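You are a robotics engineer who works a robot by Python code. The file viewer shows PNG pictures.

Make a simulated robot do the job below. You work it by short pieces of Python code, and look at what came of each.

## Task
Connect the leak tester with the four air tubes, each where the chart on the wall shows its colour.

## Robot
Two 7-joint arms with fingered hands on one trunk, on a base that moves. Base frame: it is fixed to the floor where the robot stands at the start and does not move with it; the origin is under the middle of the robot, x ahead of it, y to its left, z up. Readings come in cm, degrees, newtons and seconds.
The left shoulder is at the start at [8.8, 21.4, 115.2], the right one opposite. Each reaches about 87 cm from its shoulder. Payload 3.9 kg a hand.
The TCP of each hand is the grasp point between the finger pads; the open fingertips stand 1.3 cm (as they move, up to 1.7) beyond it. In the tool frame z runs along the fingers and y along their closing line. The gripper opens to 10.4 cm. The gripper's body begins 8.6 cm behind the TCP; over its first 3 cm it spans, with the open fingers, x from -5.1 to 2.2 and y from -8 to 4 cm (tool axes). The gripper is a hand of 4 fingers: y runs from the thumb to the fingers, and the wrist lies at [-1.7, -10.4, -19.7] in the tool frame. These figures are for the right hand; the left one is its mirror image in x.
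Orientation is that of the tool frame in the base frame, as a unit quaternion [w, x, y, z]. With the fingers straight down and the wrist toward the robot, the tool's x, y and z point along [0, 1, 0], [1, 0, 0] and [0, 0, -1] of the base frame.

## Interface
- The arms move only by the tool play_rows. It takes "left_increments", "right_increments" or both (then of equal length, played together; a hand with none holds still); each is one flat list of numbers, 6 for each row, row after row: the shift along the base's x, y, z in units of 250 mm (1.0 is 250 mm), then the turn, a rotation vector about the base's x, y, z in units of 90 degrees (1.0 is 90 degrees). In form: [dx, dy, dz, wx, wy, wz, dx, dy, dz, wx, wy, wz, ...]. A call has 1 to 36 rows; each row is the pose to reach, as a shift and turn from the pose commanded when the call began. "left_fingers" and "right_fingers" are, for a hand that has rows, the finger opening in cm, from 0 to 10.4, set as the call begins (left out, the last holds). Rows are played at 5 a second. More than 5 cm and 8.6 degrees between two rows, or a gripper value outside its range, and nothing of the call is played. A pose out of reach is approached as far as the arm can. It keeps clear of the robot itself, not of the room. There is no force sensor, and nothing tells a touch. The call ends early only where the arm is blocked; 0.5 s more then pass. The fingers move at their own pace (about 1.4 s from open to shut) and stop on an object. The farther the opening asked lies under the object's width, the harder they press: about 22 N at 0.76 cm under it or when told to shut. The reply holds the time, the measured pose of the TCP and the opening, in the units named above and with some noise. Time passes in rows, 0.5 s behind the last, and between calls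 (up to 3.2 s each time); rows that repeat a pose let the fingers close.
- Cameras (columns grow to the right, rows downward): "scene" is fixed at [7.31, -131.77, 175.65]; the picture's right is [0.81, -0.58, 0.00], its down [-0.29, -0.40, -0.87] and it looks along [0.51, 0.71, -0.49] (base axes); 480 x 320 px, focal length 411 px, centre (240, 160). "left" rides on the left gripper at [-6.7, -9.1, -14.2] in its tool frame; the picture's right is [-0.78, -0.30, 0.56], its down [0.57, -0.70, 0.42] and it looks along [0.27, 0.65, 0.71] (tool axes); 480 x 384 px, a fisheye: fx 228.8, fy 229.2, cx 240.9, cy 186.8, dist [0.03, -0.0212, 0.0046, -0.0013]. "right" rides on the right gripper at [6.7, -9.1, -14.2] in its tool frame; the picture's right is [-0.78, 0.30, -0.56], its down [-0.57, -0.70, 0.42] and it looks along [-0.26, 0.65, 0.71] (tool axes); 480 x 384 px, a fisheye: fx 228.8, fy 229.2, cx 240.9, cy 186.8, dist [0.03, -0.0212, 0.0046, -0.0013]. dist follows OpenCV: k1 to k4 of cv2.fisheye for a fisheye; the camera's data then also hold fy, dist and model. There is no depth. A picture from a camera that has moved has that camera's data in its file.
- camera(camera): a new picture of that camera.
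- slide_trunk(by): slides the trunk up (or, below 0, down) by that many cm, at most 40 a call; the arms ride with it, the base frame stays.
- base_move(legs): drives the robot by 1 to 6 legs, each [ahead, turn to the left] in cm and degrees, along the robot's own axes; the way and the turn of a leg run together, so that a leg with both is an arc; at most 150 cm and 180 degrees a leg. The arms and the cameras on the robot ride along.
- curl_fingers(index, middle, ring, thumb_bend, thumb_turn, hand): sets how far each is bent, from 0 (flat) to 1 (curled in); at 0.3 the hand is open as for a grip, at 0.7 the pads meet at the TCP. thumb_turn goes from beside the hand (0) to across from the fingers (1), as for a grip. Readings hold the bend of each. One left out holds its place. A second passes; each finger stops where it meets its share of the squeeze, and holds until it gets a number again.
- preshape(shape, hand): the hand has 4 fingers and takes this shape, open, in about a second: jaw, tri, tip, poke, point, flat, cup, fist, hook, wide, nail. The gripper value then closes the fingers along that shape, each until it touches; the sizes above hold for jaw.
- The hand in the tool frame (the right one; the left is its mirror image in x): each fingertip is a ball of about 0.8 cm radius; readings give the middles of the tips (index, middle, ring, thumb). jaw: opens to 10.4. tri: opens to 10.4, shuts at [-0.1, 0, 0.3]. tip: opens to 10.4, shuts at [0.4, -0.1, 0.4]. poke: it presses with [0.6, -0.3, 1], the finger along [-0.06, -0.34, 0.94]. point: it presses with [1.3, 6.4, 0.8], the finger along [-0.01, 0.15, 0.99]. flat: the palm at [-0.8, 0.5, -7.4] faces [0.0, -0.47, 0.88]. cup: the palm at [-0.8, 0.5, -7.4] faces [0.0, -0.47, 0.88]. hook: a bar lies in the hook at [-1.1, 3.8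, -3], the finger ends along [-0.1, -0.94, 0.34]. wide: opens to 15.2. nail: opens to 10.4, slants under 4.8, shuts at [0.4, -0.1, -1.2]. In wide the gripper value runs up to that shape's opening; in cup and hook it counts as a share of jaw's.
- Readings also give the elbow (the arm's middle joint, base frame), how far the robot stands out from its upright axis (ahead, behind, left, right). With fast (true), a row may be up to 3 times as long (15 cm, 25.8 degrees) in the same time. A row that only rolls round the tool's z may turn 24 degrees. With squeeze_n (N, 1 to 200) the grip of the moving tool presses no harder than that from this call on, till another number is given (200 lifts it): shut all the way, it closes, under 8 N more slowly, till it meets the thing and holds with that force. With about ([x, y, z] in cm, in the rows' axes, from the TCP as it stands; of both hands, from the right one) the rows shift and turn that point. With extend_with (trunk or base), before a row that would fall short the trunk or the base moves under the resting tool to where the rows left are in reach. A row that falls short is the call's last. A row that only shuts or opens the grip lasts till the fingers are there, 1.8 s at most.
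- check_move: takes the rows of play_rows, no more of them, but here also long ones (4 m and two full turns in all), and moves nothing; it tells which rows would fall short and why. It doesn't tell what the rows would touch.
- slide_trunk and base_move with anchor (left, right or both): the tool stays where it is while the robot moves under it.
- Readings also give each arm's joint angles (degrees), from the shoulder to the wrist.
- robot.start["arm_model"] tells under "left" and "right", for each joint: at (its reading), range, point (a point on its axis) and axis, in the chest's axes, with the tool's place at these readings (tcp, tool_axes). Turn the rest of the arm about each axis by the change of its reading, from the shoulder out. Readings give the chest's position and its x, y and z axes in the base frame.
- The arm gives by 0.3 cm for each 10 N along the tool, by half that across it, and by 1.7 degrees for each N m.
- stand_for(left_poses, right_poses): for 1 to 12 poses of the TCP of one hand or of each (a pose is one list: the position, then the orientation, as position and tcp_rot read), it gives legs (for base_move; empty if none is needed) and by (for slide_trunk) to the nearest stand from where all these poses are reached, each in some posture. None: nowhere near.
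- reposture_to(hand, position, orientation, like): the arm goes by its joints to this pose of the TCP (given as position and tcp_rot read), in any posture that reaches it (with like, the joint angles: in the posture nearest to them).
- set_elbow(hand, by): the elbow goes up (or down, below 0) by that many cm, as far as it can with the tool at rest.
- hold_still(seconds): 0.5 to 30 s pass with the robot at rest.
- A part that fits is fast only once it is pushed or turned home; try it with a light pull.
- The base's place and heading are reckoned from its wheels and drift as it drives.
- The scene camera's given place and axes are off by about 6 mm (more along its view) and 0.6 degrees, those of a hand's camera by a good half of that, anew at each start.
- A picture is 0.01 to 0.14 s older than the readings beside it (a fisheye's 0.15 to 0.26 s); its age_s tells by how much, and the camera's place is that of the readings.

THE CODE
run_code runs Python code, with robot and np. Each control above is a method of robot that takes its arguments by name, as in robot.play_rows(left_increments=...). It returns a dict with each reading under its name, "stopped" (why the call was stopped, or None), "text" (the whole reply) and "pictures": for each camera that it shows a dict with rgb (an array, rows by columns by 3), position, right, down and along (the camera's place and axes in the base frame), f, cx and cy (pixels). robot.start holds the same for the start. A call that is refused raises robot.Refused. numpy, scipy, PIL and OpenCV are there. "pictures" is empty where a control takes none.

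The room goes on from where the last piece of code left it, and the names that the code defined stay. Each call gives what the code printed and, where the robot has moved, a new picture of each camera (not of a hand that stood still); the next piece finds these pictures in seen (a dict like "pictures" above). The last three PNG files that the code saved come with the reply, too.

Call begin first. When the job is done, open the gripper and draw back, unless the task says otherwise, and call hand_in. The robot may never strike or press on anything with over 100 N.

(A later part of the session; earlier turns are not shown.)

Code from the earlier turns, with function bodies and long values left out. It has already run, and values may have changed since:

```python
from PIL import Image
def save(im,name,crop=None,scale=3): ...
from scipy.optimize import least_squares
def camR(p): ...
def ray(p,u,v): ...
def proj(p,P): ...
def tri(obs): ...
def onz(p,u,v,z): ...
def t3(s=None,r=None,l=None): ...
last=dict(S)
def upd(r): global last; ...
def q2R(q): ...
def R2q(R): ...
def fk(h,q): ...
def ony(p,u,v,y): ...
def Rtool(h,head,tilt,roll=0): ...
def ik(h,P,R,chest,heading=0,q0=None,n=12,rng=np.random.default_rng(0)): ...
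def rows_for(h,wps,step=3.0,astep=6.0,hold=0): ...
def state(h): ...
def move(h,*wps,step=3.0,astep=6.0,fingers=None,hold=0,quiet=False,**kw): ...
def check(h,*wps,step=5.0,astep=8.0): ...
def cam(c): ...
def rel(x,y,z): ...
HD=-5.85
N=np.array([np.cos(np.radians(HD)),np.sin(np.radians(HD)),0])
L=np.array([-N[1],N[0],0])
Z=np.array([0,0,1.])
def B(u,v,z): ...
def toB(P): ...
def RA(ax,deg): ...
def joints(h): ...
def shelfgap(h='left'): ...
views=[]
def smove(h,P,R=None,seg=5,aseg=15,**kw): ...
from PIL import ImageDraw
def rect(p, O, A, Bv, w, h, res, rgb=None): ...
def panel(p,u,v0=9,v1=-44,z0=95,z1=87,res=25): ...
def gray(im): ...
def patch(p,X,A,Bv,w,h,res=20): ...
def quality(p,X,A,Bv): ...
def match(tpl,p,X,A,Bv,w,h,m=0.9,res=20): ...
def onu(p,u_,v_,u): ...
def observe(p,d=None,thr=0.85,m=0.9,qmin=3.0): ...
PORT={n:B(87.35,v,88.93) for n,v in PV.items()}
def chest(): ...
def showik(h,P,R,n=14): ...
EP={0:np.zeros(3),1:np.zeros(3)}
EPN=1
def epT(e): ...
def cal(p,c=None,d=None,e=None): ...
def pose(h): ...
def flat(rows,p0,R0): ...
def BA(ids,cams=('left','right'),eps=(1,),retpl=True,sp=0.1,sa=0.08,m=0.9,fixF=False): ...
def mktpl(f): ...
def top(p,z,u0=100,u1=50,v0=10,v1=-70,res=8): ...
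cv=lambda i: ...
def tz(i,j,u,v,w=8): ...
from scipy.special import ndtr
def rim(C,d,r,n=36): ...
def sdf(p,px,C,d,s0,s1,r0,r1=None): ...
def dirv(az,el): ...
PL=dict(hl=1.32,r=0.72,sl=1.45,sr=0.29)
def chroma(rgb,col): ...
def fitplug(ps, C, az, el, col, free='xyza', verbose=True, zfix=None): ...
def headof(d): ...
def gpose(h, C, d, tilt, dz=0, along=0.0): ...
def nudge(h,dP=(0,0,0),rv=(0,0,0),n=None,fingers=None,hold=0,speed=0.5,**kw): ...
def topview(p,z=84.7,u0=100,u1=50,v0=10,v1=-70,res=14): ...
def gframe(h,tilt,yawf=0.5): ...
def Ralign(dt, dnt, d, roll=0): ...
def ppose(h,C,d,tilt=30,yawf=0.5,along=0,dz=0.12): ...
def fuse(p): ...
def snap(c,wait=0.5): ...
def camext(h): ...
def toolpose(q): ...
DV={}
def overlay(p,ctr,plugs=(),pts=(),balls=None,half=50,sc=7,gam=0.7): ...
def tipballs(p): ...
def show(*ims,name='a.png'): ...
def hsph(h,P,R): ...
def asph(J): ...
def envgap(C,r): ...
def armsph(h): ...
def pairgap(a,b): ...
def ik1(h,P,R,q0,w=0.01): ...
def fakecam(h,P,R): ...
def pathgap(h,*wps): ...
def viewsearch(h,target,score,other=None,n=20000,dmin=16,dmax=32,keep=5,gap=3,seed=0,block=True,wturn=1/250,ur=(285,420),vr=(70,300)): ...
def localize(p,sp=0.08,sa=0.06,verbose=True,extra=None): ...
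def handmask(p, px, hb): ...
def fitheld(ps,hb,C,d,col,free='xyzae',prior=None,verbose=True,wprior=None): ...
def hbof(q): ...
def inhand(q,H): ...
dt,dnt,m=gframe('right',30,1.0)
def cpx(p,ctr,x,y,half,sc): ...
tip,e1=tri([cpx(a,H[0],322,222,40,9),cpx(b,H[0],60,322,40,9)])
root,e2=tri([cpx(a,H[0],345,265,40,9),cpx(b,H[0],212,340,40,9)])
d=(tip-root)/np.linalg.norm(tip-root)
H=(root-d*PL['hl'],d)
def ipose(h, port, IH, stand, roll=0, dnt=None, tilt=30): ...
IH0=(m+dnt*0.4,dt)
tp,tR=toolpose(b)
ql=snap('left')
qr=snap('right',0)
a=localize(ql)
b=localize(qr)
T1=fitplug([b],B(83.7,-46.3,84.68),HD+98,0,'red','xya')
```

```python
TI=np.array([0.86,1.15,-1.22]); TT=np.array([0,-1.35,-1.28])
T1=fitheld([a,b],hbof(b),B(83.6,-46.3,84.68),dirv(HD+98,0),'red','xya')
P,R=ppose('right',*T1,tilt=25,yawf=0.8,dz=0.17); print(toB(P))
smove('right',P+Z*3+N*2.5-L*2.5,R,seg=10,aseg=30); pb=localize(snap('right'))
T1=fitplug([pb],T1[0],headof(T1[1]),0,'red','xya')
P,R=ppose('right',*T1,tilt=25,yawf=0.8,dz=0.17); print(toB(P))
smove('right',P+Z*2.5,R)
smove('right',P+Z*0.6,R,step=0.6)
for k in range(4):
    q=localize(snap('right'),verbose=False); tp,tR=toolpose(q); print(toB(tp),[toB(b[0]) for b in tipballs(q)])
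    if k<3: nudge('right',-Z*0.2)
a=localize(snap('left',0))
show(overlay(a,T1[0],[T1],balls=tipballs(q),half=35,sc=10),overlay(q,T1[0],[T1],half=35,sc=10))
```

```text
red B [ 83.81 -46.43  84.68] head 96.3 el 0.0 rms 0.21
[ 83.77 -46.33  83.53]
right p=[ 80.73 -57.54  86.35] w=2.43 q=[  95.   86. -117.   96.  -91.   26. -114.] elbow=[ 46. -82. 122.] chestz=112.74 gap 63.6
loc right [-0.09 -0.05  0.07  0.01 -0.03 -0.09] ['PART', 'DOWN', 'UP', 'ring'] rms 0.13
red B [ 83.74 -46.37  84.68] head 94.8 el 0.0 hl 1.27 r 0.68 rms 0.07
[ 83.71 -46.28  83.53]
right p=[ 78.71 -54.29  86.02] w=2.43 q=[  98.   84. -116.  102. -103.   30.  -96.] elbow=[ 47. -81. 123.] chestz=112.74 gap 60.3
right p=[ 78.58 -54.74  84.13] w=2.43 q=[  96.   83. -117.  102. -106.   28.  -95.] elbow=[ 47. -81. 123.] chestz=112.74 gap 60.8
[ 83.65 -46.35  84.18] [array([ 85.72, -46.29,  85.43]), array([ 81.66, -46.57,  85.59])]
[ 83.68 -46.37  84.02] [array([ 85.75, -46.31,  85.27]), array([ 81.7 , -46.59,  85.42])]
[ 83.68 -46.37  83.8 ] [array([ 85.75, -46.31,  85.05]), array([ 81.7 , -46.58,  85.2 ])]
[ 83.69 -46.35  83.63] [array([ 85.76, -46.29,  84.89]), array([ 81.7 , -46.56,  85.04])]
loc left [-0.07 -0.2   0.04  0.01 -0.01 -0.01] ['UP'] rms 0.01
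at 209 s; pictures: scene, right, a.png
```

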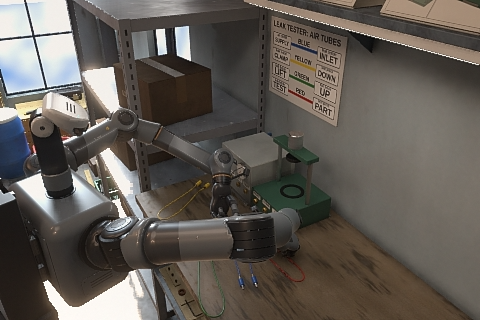

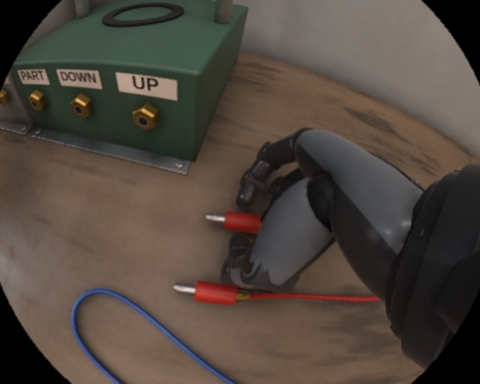

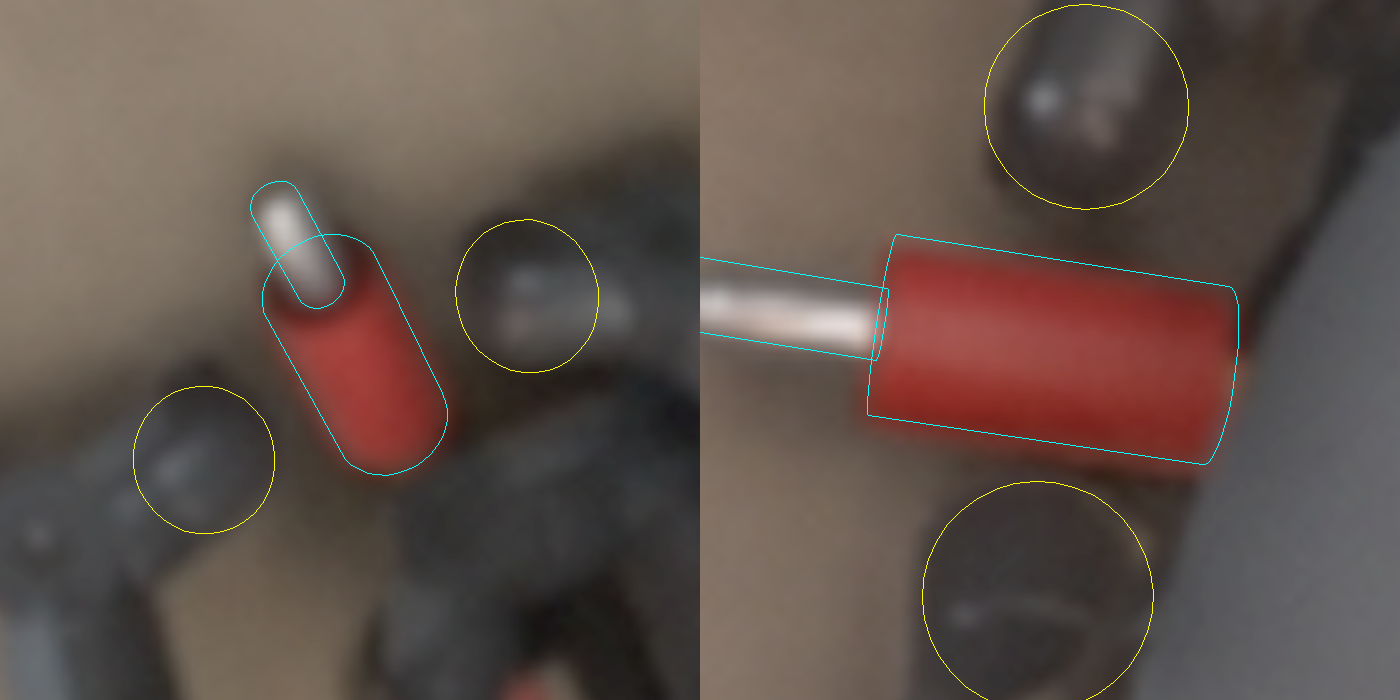

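```python
for k in range(2):
    nudge('right',-Z*0.15)
    q=localize(snap('right'),verbose=False); tp,tR=toolpose(q); print(toB(tp),[toB(b[0]) for b in tipballs(q)])
nudge('right',fingers=0.0,n=8,squeeze_n=15)
q1=localize(snap('right'),verbose=False); print(toB(toolpose(q1)[0]),[toB(b[0]) for b in tipballs(q1)],last['right_gripper_width'],last['right_fingertips'])
a1=localize(snap('left',0),verbose=False)
nudge('right',Z*4,speed=0.5)
q2=localize(snap('right',1),verbose=False); print(toB(toolpose(q2)[0]),last['right_gripper_width'],last['right_fingertips'])
a2=localize(snap('left',0),verbose=False)
mid=lambda q:np.mean([b[0] for b in tipballs(q)],0)
show(overlay(a1,mid(q1),[],balls=tipballs(q1),half=35,sc=10),overlay(q1,mid(q1),[],half=35,sc=10))
show(overlay(a2,mid(q2),[],balls=tipballs(q2),half=35,sc=10),overlay(q2,mid(q2),[],half=35,sc=10),name='b.png')
```

```text
[ 83.67 -46.34  83.63] [array([ 85.74, -46.27,  84.89]), array([ 81.69, -46.55,  85.03])]
[ 83.73 -46.33  83.6 ] [array([ 85.72, -46.33,  84.85]), array([ 81.74, -46.55,  85.  ])]
[ 83.62 -46.22  83.55] [array([ 84.69, -46.22,  84.85]), array([ 82.38, -46.62,  84.95])] 0.83 [[0.72, 0.9, -1.24], [-1.04, -0.3, -5.73], [-3.0, -0.48, -6.39], [-0.05, -1.32, -1.39]]
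[ 83.63 -46.33  87.32] 0.65 [[0.72, 0.9, -1.24], [-1.16, -0.19, -5.82], [-3.01, -0.44, -6.51], [-0.05, -1.36, -1.28]]
at 216 s; pictures: scene, right, a.png, b.png
```

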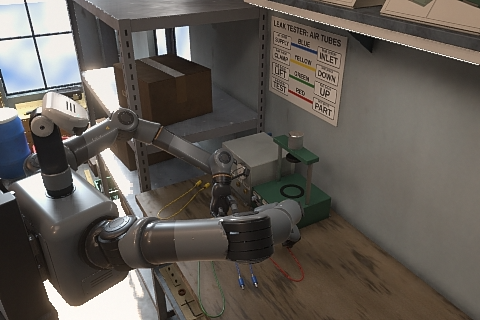

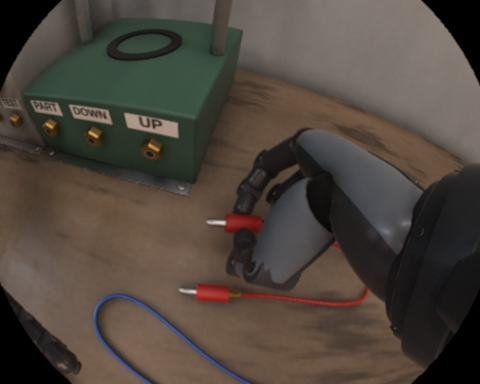

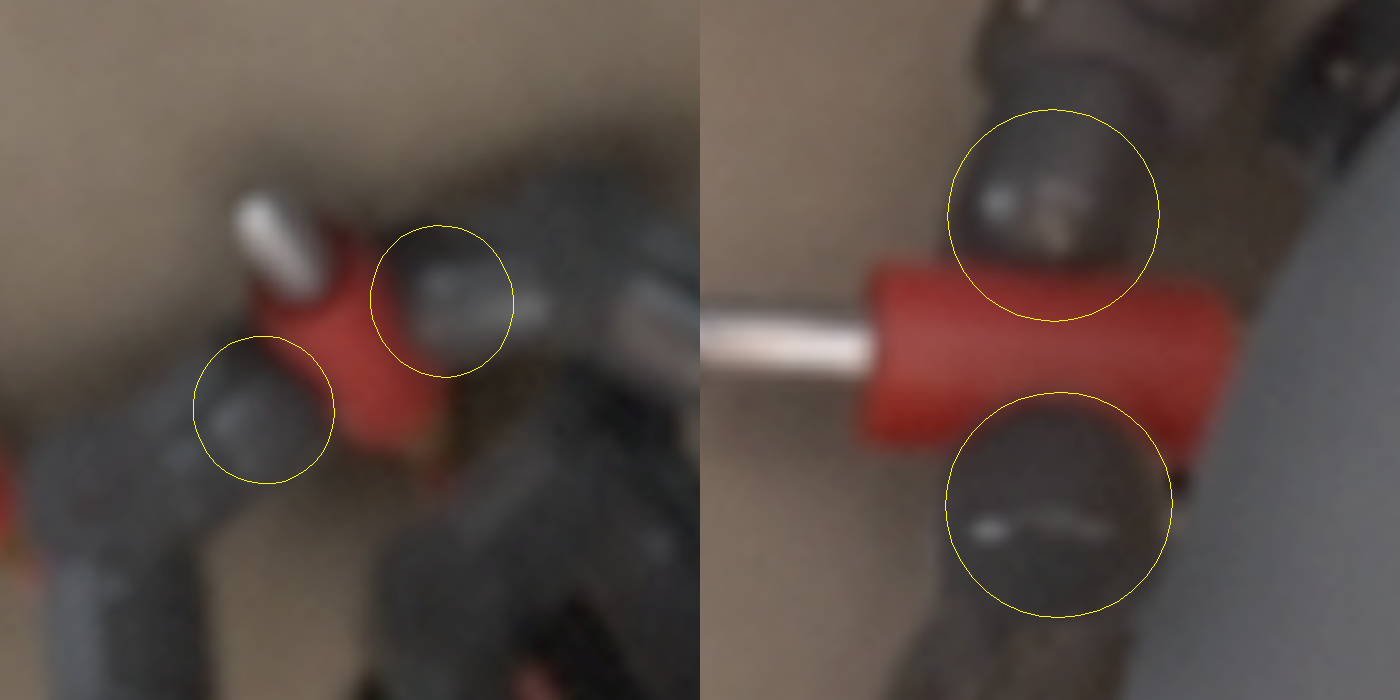

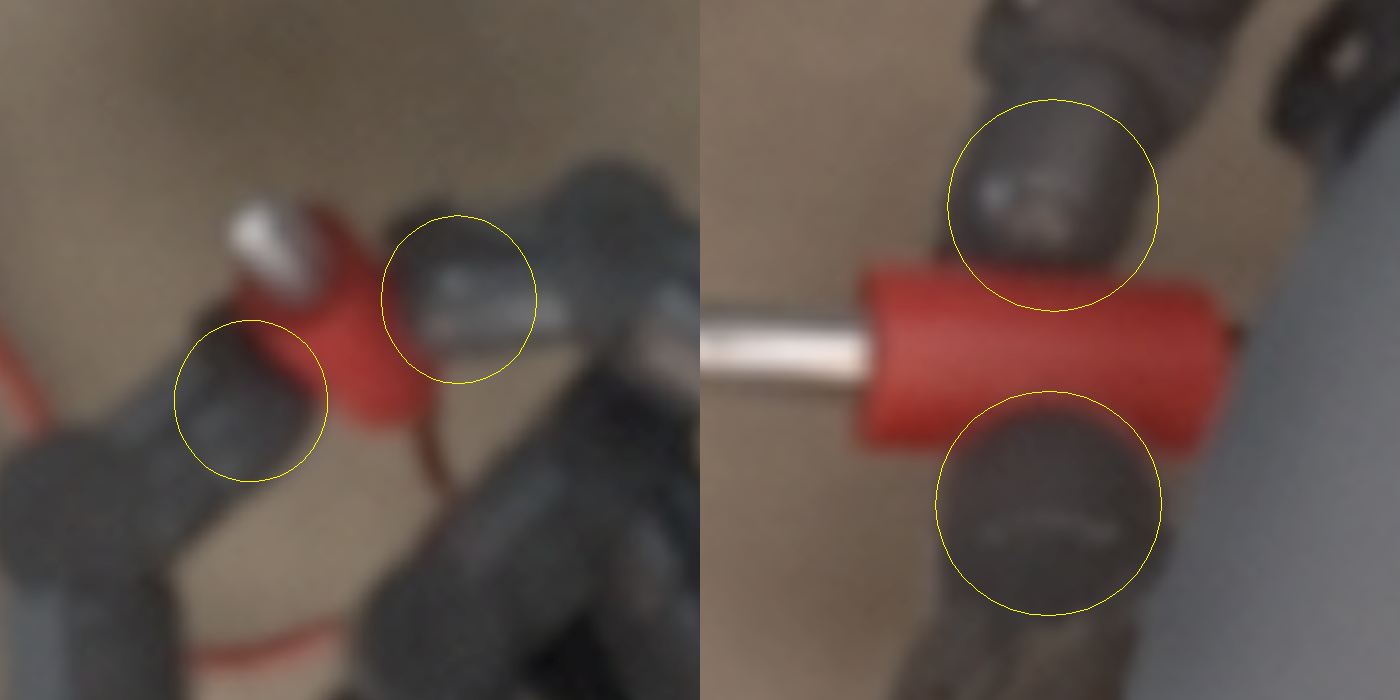

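```python
dt,dnt,m=gframe('right',25,1.0)
tp,tR=toolpose(q2)
H=fitheld([q2,a2],hbof(q2),tp+tR@(m+dnt*0.1),tR@dt,'red','xyza'); IH=inhand(q2,H)
def sphat(h,P,R,q0):
    q,e,mg,J=ik1(h,P,R,np.array(q0,float)); c1,r1=hsph(h,P,R); c2,r2=asph(J)
    print(h,'q',q.round(0),'err %.2f margin %.0f'%(e,mg),'wrist',toB(J[5]).round(0),'cam',toB(fakecam(h,P,R)['position']).round(1),'env',envgap(c1,r1).round(1))
    return np.concatenate([c1,c2]),np.concatenate([r1,r2])
for roll in (0,15):
    P,R=ipose('right','PART',IH,-1.4,roll,tilt=25); oth=sphat('right',P,R,[98,23,-96,59,-97,106,-19.])
P,R=ipose('right','PART',IH,2,15,tilt=25); oth=sphat('right',P,R,[98,23,-96,59,-97,106,-19.])
tgt=PORT['PART']-N*2; r0=tgt-fakecam('right',P,R)['position']; r0-=N*(r0@N); r0/=np.linalg.norm(r0)
def mkscore(r0):
    def sc(dw,d):
        f=dw@N
        if f<0.2 or f>0.8: return None
        w=dw-N*f; s=np.linalg.norm(np.cross(w,r0))
        return s-d/50 if s>0.45 else None
    return sc
V=viewsearch('left',tgt,mkscore(r0),other=oth,n=30000,gap=4)
```

```text
red B [ 83.42 -46.49  88.49] head 99.1 el 0.2 rms 0.13
in hand c [ 0.27 -0.32 -1.13] d [ 0.86 -0.31  0.4 ] | vs tips: along 0.02 lateral -0.11 deep(out) 0.13 yaw -0.5
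right q [  95.    7. -103.   25.  -91.  101.  -15.] err 0.01 margin 14 wrist [ 80. -15. 106.] cam [ 88.9 -18.5 104.2] env [-0.4  1.8  3.5  3.7  0.3  1.   2.2  1.9  3.7  1.6]
right q [ 94.  23. -96.  46. -88.  91.  -6.] err 0.00 margin 24 wrist [ 80. -19. 108.] cam [ 88.9 -22.6 105.4] env [-0.4  1.8  3.5  3.6  0.3  1.9  3.5  2.7  5.2  3.1]
right q [ 96.  27. -97.  57. -87.  90.   1.] err 0.00 margin 25 wrist [ 77. -19. 108.] cam [ 85.5 -22.6 105.4] env [1.6 3.7 3.9 6.4 3.7 4.8 6.4 5.8 7.7 3.7]
0 score -0.32 TCP [ 65. -22. 102.] view [ 0.78 -0.62 -0.13] d 30 [413. 109.] [  22.   72.  -56.  127.   19.   32. -100.] turn 76 gaps 7 5
at 216 s; pictures: none, as the robot has not moved
```

```python
P,R=ipose('right','PART',IH,-1.4,30,tilt=25); oth=sphat('right',P,R,[98,23,-96,59,-97,106,-19.])
P,R=ipose('right','PART',IH,2,30,tilt=25); oth=sphat('right',P,R,[98,23,-96,59,-97,106,-19.])
r0=tgt-fakecam('right',P,R)['position']; r0-=N*(r0@N); r0/=np.linalg.norm(r0); print(toB(r0))
V=viewsearch('left',tgt,mkscore(r0),other=oth,n=60000,gap=3,keep=8,dmax=36,ur=(290,440),vr=(50,330),wturn=1/400)
print(state('left'))
```

```text
right q [ 89.  35. -88.  59. -89.  81.  -3.] err 0.00 margin 34 wrist [ 80. -25. 109.] cam [ 88.9 -27.  105.5] env [-0.4  1.8  3.3  3.5  0.3  2.4  4.7  4.5  7.   4.7]
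right q [ 89.  38. -88.  69. -89.  81.   4.] err 0.00 margin 34 wrist [ 77. -25. 109.] cam [ 85.5 -27.  105.5] env [1.7 2.8 3.3 5.5 3.7 5.3 7.5 7.4 9.3 6.2]
[ 0.    0.11 -0.99]
0 score 0.26 TCP [ 71. -17.  89.] view [ 0.23 -0.73 -0.64] d 22 [411. 313.] [ 102.   51. -116.   79.  -44.   72.  -48.] turn 42 gaps 3 4
1 score 0.16 TCP [ 67. -29.  96.] view [ 0.65 -0.66 -0.38] d 22 [395.  50.] [  59.   65.  -88.  107.   -2.   40. -112.] turn 42 gaps 3 5
2 score 0.11 TCP [ 73. -19.  89.] view [ 0.38 -0.65 -0.66] d 24 [361. 296.] [ 105.   56. -117.   92.  -51.   51.  -27.] turn 52 gaps 3 4
3 score 0.11 TCP [ 77. -18.  90.] view [ 0.26 -0.63 -0.73] d 24 [336. 283.] [ 105.   53. -117.   87.  -53.   50.  -36.] turn 50 gaps 4 3
4 score 0.10 TCP [ 68. -28. 100.] view [ 0.66 -0.65 -0.38] d 23 [411.  69.] [  60.   69.  -86.  115.    9.   36. -101.] turn 49 gaps 7 3
5 score 0.09 TCP [ 71. -18.  93.] view [ 0.21 -0.53 -0.82] d 22 [429. 180.] [ 103.   52. -114.   79.  -45.   75.  -76.] turn 32 gaps 6 4
6 score 0.09 TCP [ 68. -27.  96.] view [ 0.71 -0.69 -0.13] d 24 [429. 148.] [  55.   68.  -88.  113.   14.   37. -102.] turn 55 gaps 3 4
left p=[ 67.22 -45.24  94.1 ] w=2.98 q=[  97.   34. -113.   73.   -9.   66.  -80.] elbow=[ 49.  -8. 119.] chestz=112.72
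at 216 s; pictures: none, as the robot has not moved
```

```python
VP=V[0]
g=pathgap('left',(B(70,-25,96),VP[1]),(VP[0]+Z*1.5+L*1.5,VP[1]))
smove('left',B(70,-25,96),VP[1],seg=8); smove('left',VP[0]+Z*1.5+L*1.5,VP[1])
def carry(h,*wps):
    for P,R in wps:
        smove(h,P,R,seg=10,aseg=30,step=1.2,astep=3)
        if last[h+'_gripper_width']<0.4: raise RuntimeError('plug lost')
def plugpose(h,IH,C,head,roll=0,tilt=25,el=0):
    R=Ralign(IH[1],gframe(h,tilt,1.0)[1],dirv(HD+head,el),roll); return C-R@IH[0],R
carry('right',plugpose('right',IH,B(81,-38,93),75),plugpose('right',IH,B(80,-29,93),30,15),ipose('right','PART',IH,3,30,tilt=25))
b=localize(snap('right')); a=localize(snap('left',0))
tp,tR=toolpose(b); H=(tp+tR@IH[0],tR@IH[1])
show(overlay(a,PORT['PART']-N*3,[H],[PORT['PART']],balls=tipballs(b),half=50,sc=7),overlay(b,PORT['PART']-N*3,[H],[PORT['PART']],half=50,sc=7))
```

```text
path min: hand-env, arm-env, other arm, joint margin, -ik err [ 4.13  1.33  9.3  34.25 -0.  ] end q [  92.   55. -100.   77.  -55.   81.  -44.]
left p=[ 67.17 -32.16  95.83] w=2.98 q=[ 120.   44. -127.   86.  -28.   69.  -44.] elbow=[ 44.  -6. 130.] chestz=112.7 gap 12.5
left p=[ 69.33 -22.68  90.58] w=2.98 q=[ 115.   47. -136.   81.  -27.   68.  -58.] elbow=[ 45.  -4. 128.] chestz=112.62 gap 8.7
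right p=[ 77.1  -45.8   91.74] w=0.65 q=[ 107.   70. -110.  109. -112.   59.  -53.] elbow=[ 51. -75. 126.] chestz=112.64 gap 47.5
right p=[ 76.62 -36.94  91.74] w=0.65 q=[ 104.   46. -102.   85.  -88.   80.  -18.] elbow=[ 56. -64. 124.] chestz=112.52 gap 33.6
right p=[ 78.58 -32.87  87.79] w=0.65 q=[ 96.  39. -99.  72. -81.  75.   5.] elbow=[ 58. -61. 120.] chestz=112.52 gap 31.3
loc right [ 0.01 -0.03  0.01  0.26 -0.02 -0.08] ['TEST', 'PART', 'DOWN', 'UP', 'ring'] rms 0.25
loc left [ 0.01 -0.15  0.11  0.02 -0.01 -0.01] ['PART'] rms 0.01
at 235 s; pictures: scene, right, left, a.png
```

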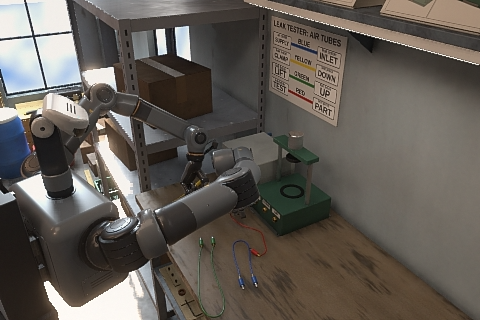

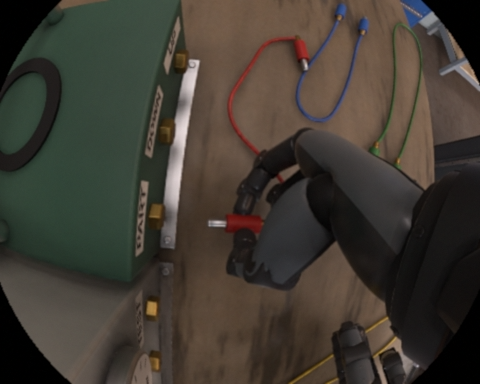

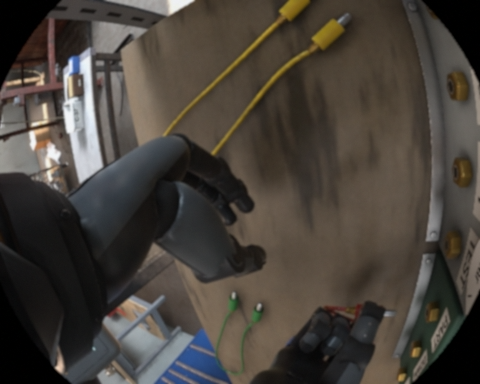

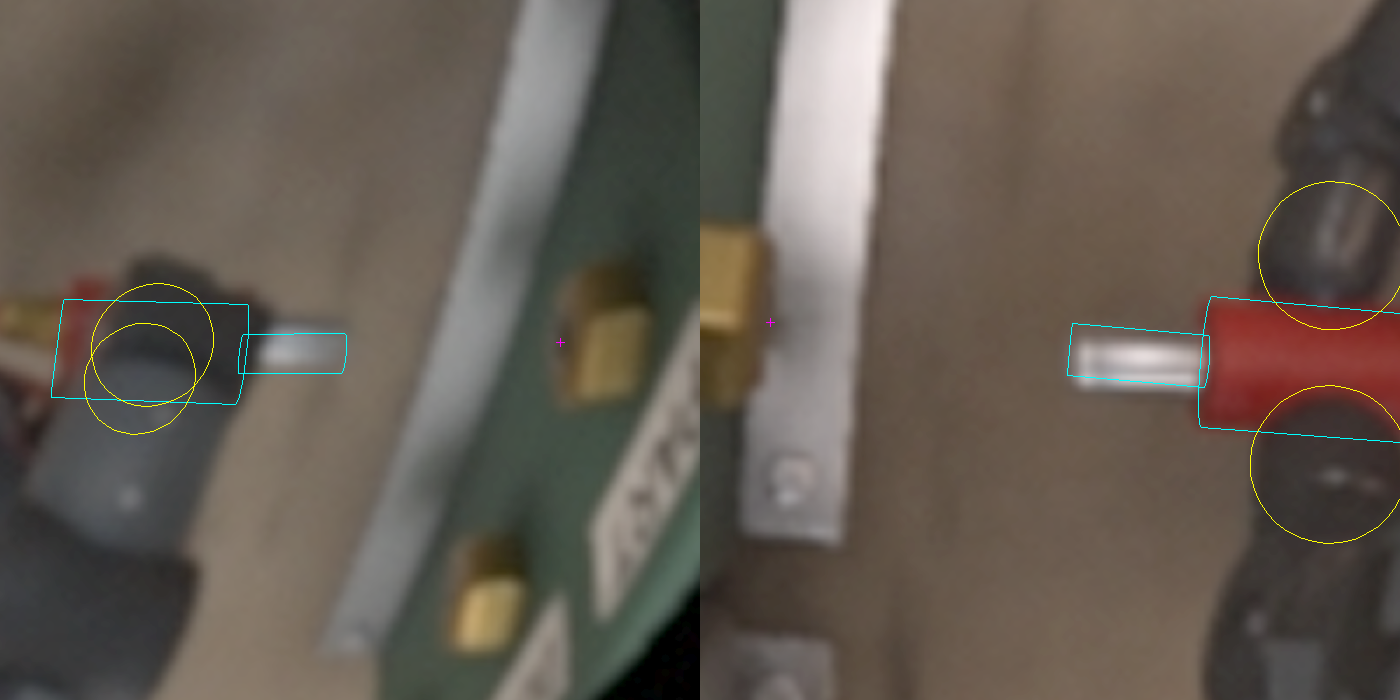

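```python
def axisview(p,port,s0=-7,s1=2,hw=1.6,res=150,gam=0.7):
    O=PORT[port]; w=O-p['position']; w-=N*(w@N); w/=np.linalg.norm(w); e=np.cross(w,N)  # e: up in the picture
    e=e if (e@(Z+0.01*L)>0) else -e
    im=rect(p,O+N*s0+e*hw,N,-e,s1-s0,2*hw,res); im=(255*(im/255.)**gam).astype(np.uint8)
    im=Image.fromarray(im); d=ImageDraw.Draw(im)
    for y,c in ((0,(255,0,255)),(0.27,(0,255,255)),(-0.27,(0,255,255)),(0.7,(0,255,0)),(-0.7,(0,255,0))):
        for x in np.arange(s0,s1,0.25): d.line([(x-s0)*res,(hw-y)*res,(x-s0)*res+8,(hw-y)*res],fill=c)
    for x in range(int(np.ceil(s0)),int(s1)+1): d.line([(x-s0)*res,0,(x-s0)*res,25],fill=(255,255,255)); d.text(((x-s0)*res+3,5),str(x))
    d.text((5,2*hw*res-14),p['cam']+' up='+str(toB(e)))
    return np.array(im),e
def both(ps,port,name='a.png',**kw):
    o=[axisview(p,port,**kw) for p in ps]; Image.fromarray(np.concatenate([x[0] for x in o],0)).save(name); return [x[1] for x in o]
E=both([b,a],'PART'); print([toB(e) for e in E])
```

```text
[array([-0.  ,  0.99,  0.11]), array([ 0.  , -0.66,  0.75])]
at 235 s; pictures: a.png
```

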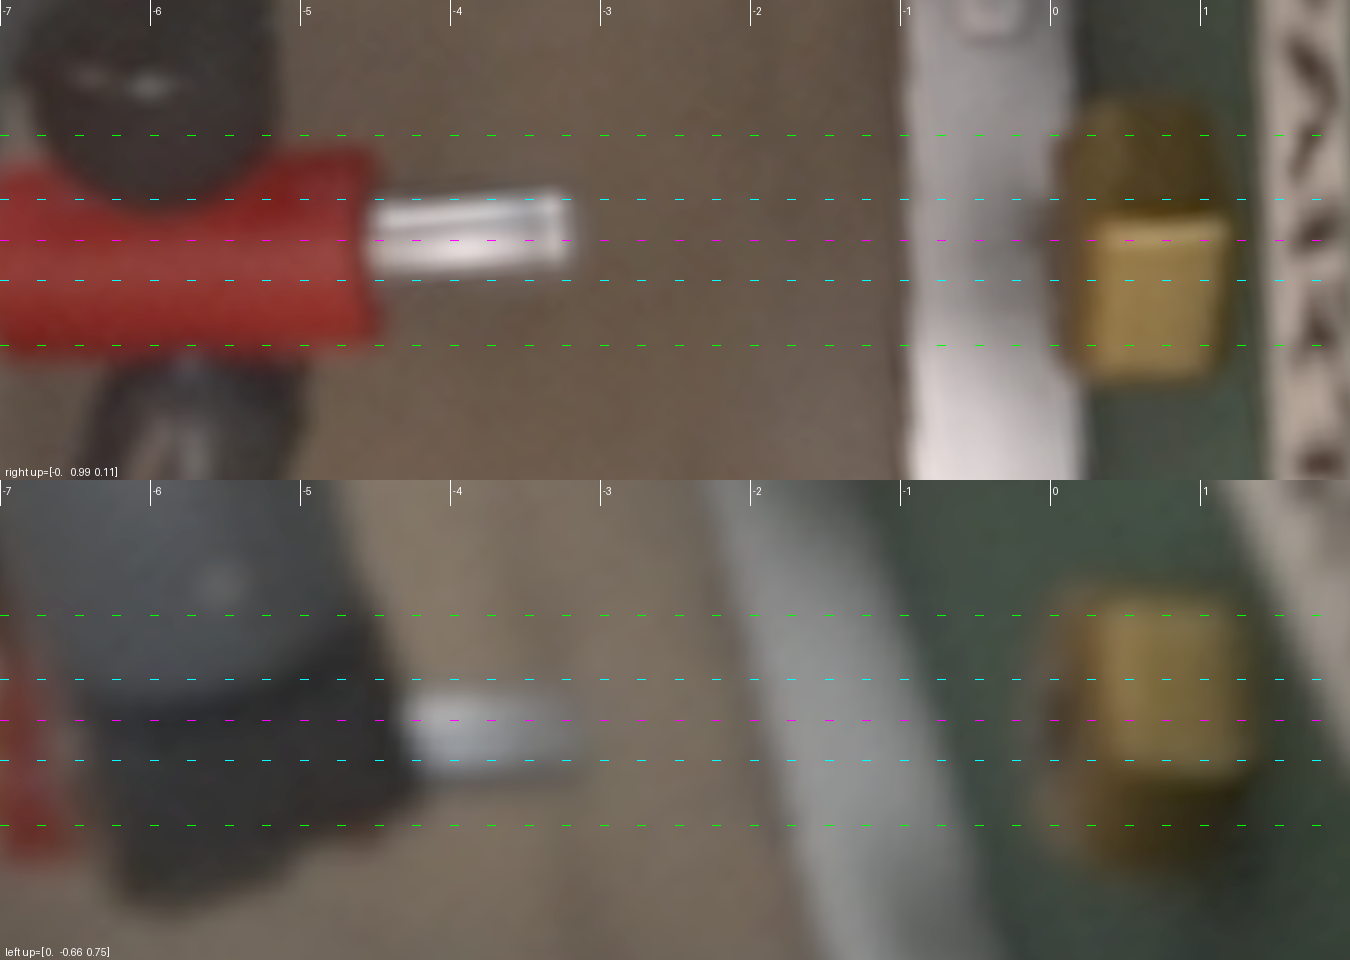

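```python
E=both([b,a],'PART',s0=-10,s1=1.5,res=120)
```

```text
at 235 s; pictures: a.png
```

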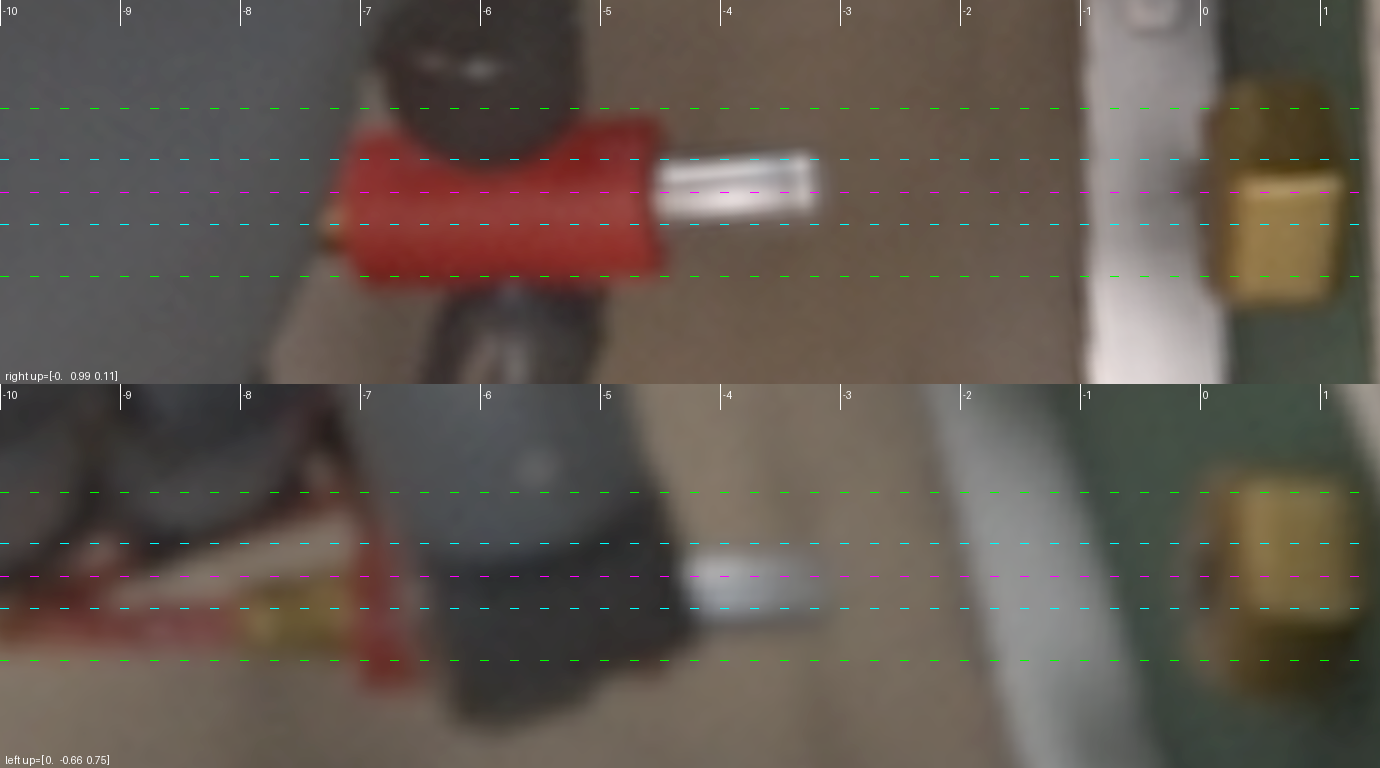

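```python
def fromaxis(port,E,s,offs,slopes):
    A=np.array([[e@L,e@Z] for e in E]); o=np.linalg.solve(A,offs); k=np.linalg.solve(A,slopes)
    tip=PORT[port]+N*s+L*o[0]+Z*o[1]; d=N+L*k[0]+Z*k[1]; d/=np.linalg.norm(d); print('tip off v,z',o,'dir deg',np.degrees(k))
    return tip-d*(PL['hl']+PL['sl']),d
def align(h,H,port,stand,n=None,speed=0.5):
    # relative move that takes the plug's measured pose H to the port's axis
    tip=H[0]+H[1]*(PL['hl']+PL['sl']); rv=np.cross(H[1],N); rv=rv/np.linalg.norm(rv)*np.degrees(np.arccos(np.clip(H[1]@N,-1,1))) if np.linalg.norm(rv)>1e-6 else np.zeros(3)
    Re,te=epT(EP[EPN]); ab=Re.T@(tip-CUR[h])
    return nudge(h,PORT[port]-N*stand-tip,rv,n=n,speed=speed,about=[float(x) for x in ab])
CUR={}
H=fromaxis('PART',E,-3.17,[0.083,-0.02],[0.064,0.054]); IH=inhand(b,H); CUR['right']=toolpose(b)[0]
align('right',H,'PART',0.6)
b=localize(snap('right')); a=localize(snap('left',0))
E=both([b,a],'PART',s0=-7,s1=1.5,res=160)
```

```text
tip off v,z [0.08 0.04] dir deg [2.98 6.7 ]
in hand c [ 0.21 -0.19 -0.94] d [ 0.85 -0.41  0.33] | vs tips: along -0.02 lateral 0.01 deep(out) 0.35 yaw -6.0
loc right [0. 0. 0. 0. 0. 0.] [] rms -1.00
loc left [0. 0. 0. 0. 0. 0.] [] rms -1.00
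at 237 s; pictures: scene, right, a.png
```

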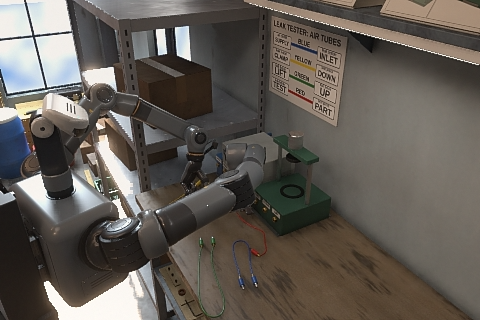

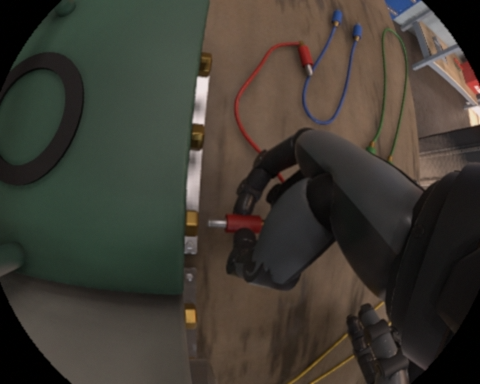

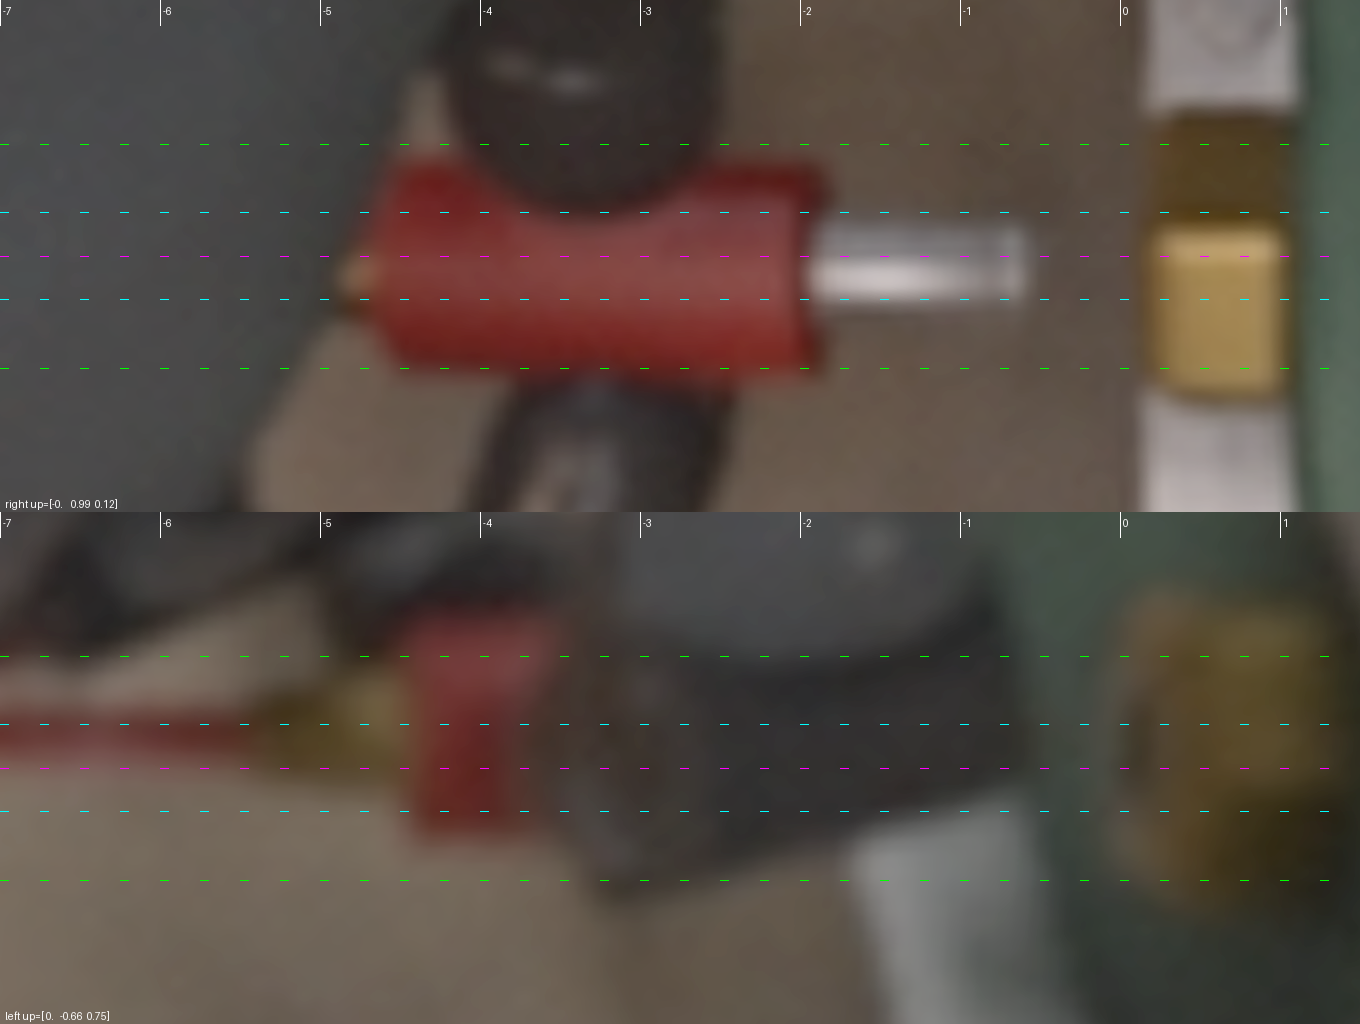

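```python
Pl,Rl=pose('left'); print(toB(fakecam('left',Pl,Rl)['position']))
g=pathgap('left',(Pl+N*5.5-Z*1.5,Rl))
smove('left',Pl+N*5.5-Z*1.5,Rl)
a=localize(snap('left')); b=localize(snap('right',0))
E=both([b,a],'PART',s0=-7,s1=1.5,res=160)
```

```text
[ 80.4   -7.58 104.42]
path min: hand-env, arm-env, other arm, joint margin, -ik err [ 0.98  2.87  5.29 28.5  -0.01] end q [  96.   43. -110.   59.  -45.   81.  -53.]
left p=[ 74.83 -23.34  89.05] w=2.98 q=[ 109.   37. -137.   63.  -21.   73.  -63.] elbow=[ 47.  -7. 124.] chestz=112.76 gap 10.1
loc left [-0.09 -0.13  0.08  0.01 -0.01 -0.01] ['LIFT'] rms 0.01
loc right [0. 0. 0. 0. 0. 0.] [] rms -1.00
at 241 s; pictures: scene, left, a.png
```

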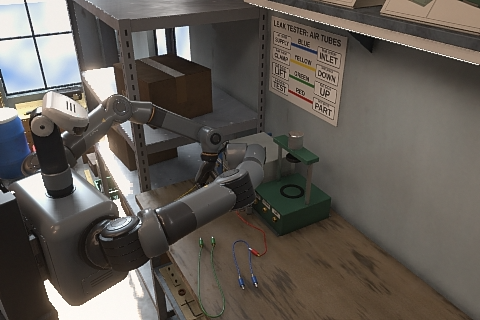

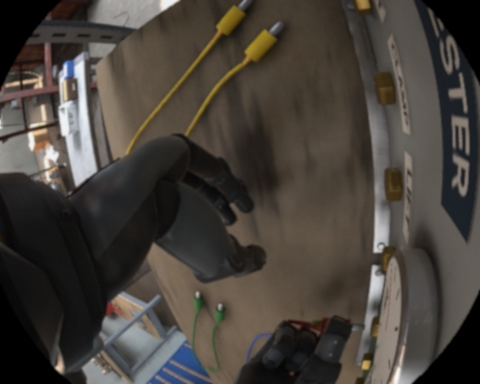

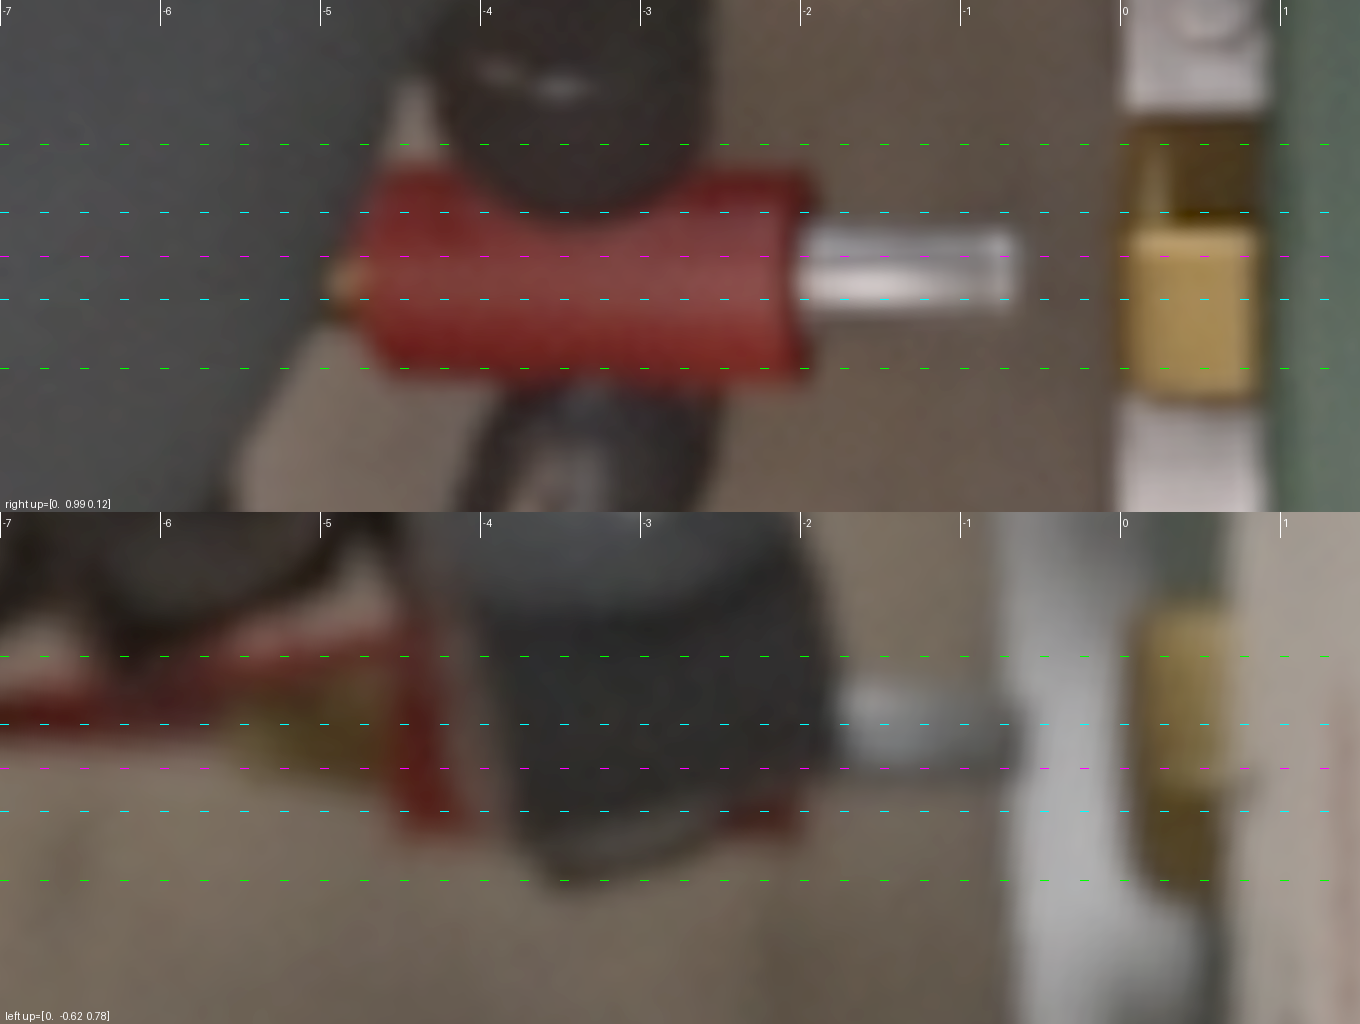

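```python
nudge('right',L*0.08-Z*0.077+N*0.45,speed=0.2)
b0=localize(snap('right'),verbose=False); a0=cal(snap('left',0),d=DV[a['id']])
nudge('right',N*0.7,speed=0.12)
b=localize(snap('right'),verbose=False); a=cal(snap('left',0),d=DV[a['id']]); DV[a['id']]=DV[a['id']-4] if a['id']-4 in DV else np.zeros(6)
print(toB(toolpose(b0)[0]),toB(toolpose(b)[0]),last['right_gripper_width'])
E=both([b0,b,a0,a],'PART',s0=-6,s1=1.5,res=110,hw=1.3)
```

```text
[ 84.68 -24.89  88.07] [ 85.23 -24.9   88.06] 0.55
at 245 s; pictures: scene, right, a.png
```

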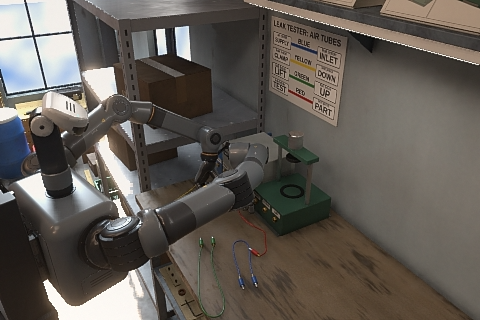

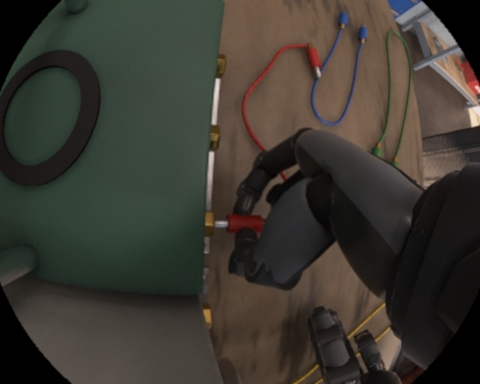

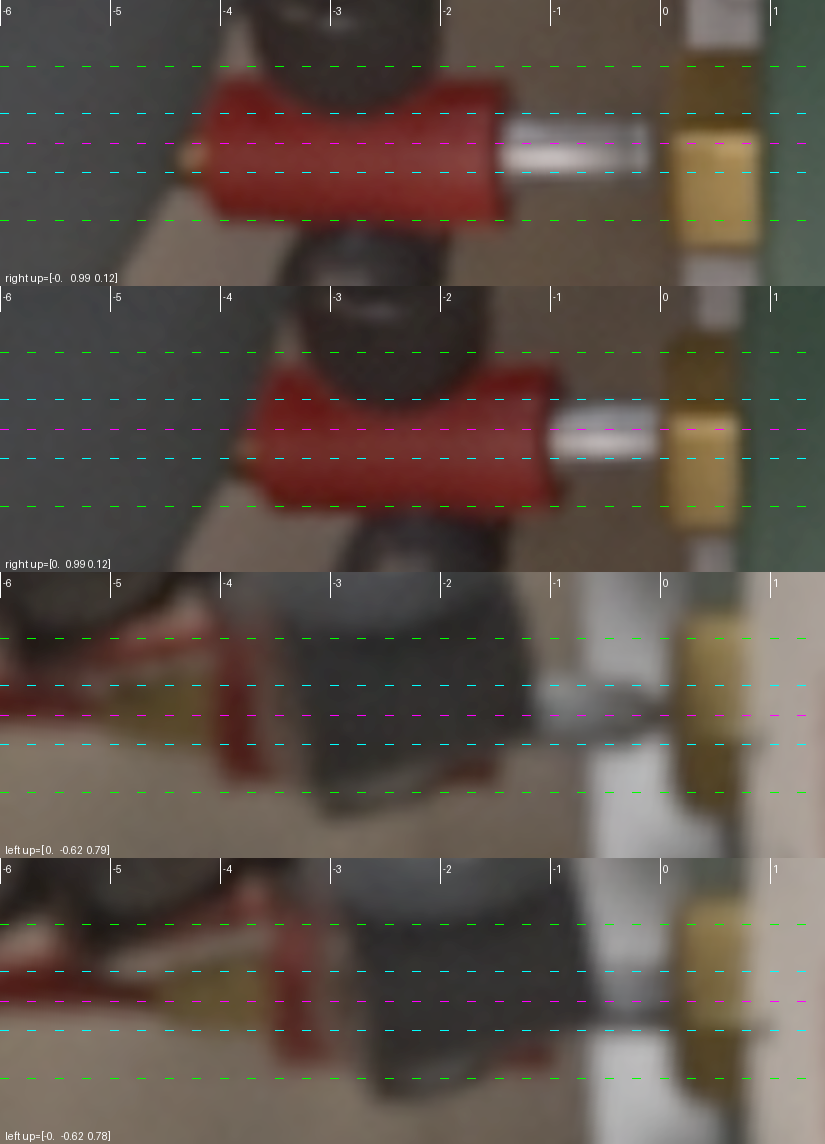

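```python
dL=DV[ [p['id'] for p in views if p['cam']=='left' and p['id'] in DV and np.abs(DV[p['id']]).sum()>0][-1] ]
seq=[]
nudge('right',L*0.08,fingers=0.0,n=3,squeeze_n=22)
for k in range(3):
    nudge('right',N*0.3,speed=0.1)
    b=cal(snap('right')); seq.append(b); print(toB(toolpose(b)[0]),last['right_gripper_width'],last['right_fingertips'][0],last['right_fingertips'][3])
a=cal(snap('left',0),d=dL)
E=both(seq+[a],'PART',s0=-6,s1=1.5,res=110,hw=1.3)
```

```text
[ 85.49 -24.78  88.02] 0.53 [0.72, 0.9, -1.24] [-0.16, -1.18, -1.41]
[ 85.67 -24.76  88.05] 0.53 [0.72, 0.9, -1.24] [-0.28, -1.2, -1.4]
[ 85.88 -24.82  88.03] 0.52 [0.72, 0.9, -1.24] [-0.28, -1.2, -1.4]
at 251 s; pictures: scene, right, a.png
```

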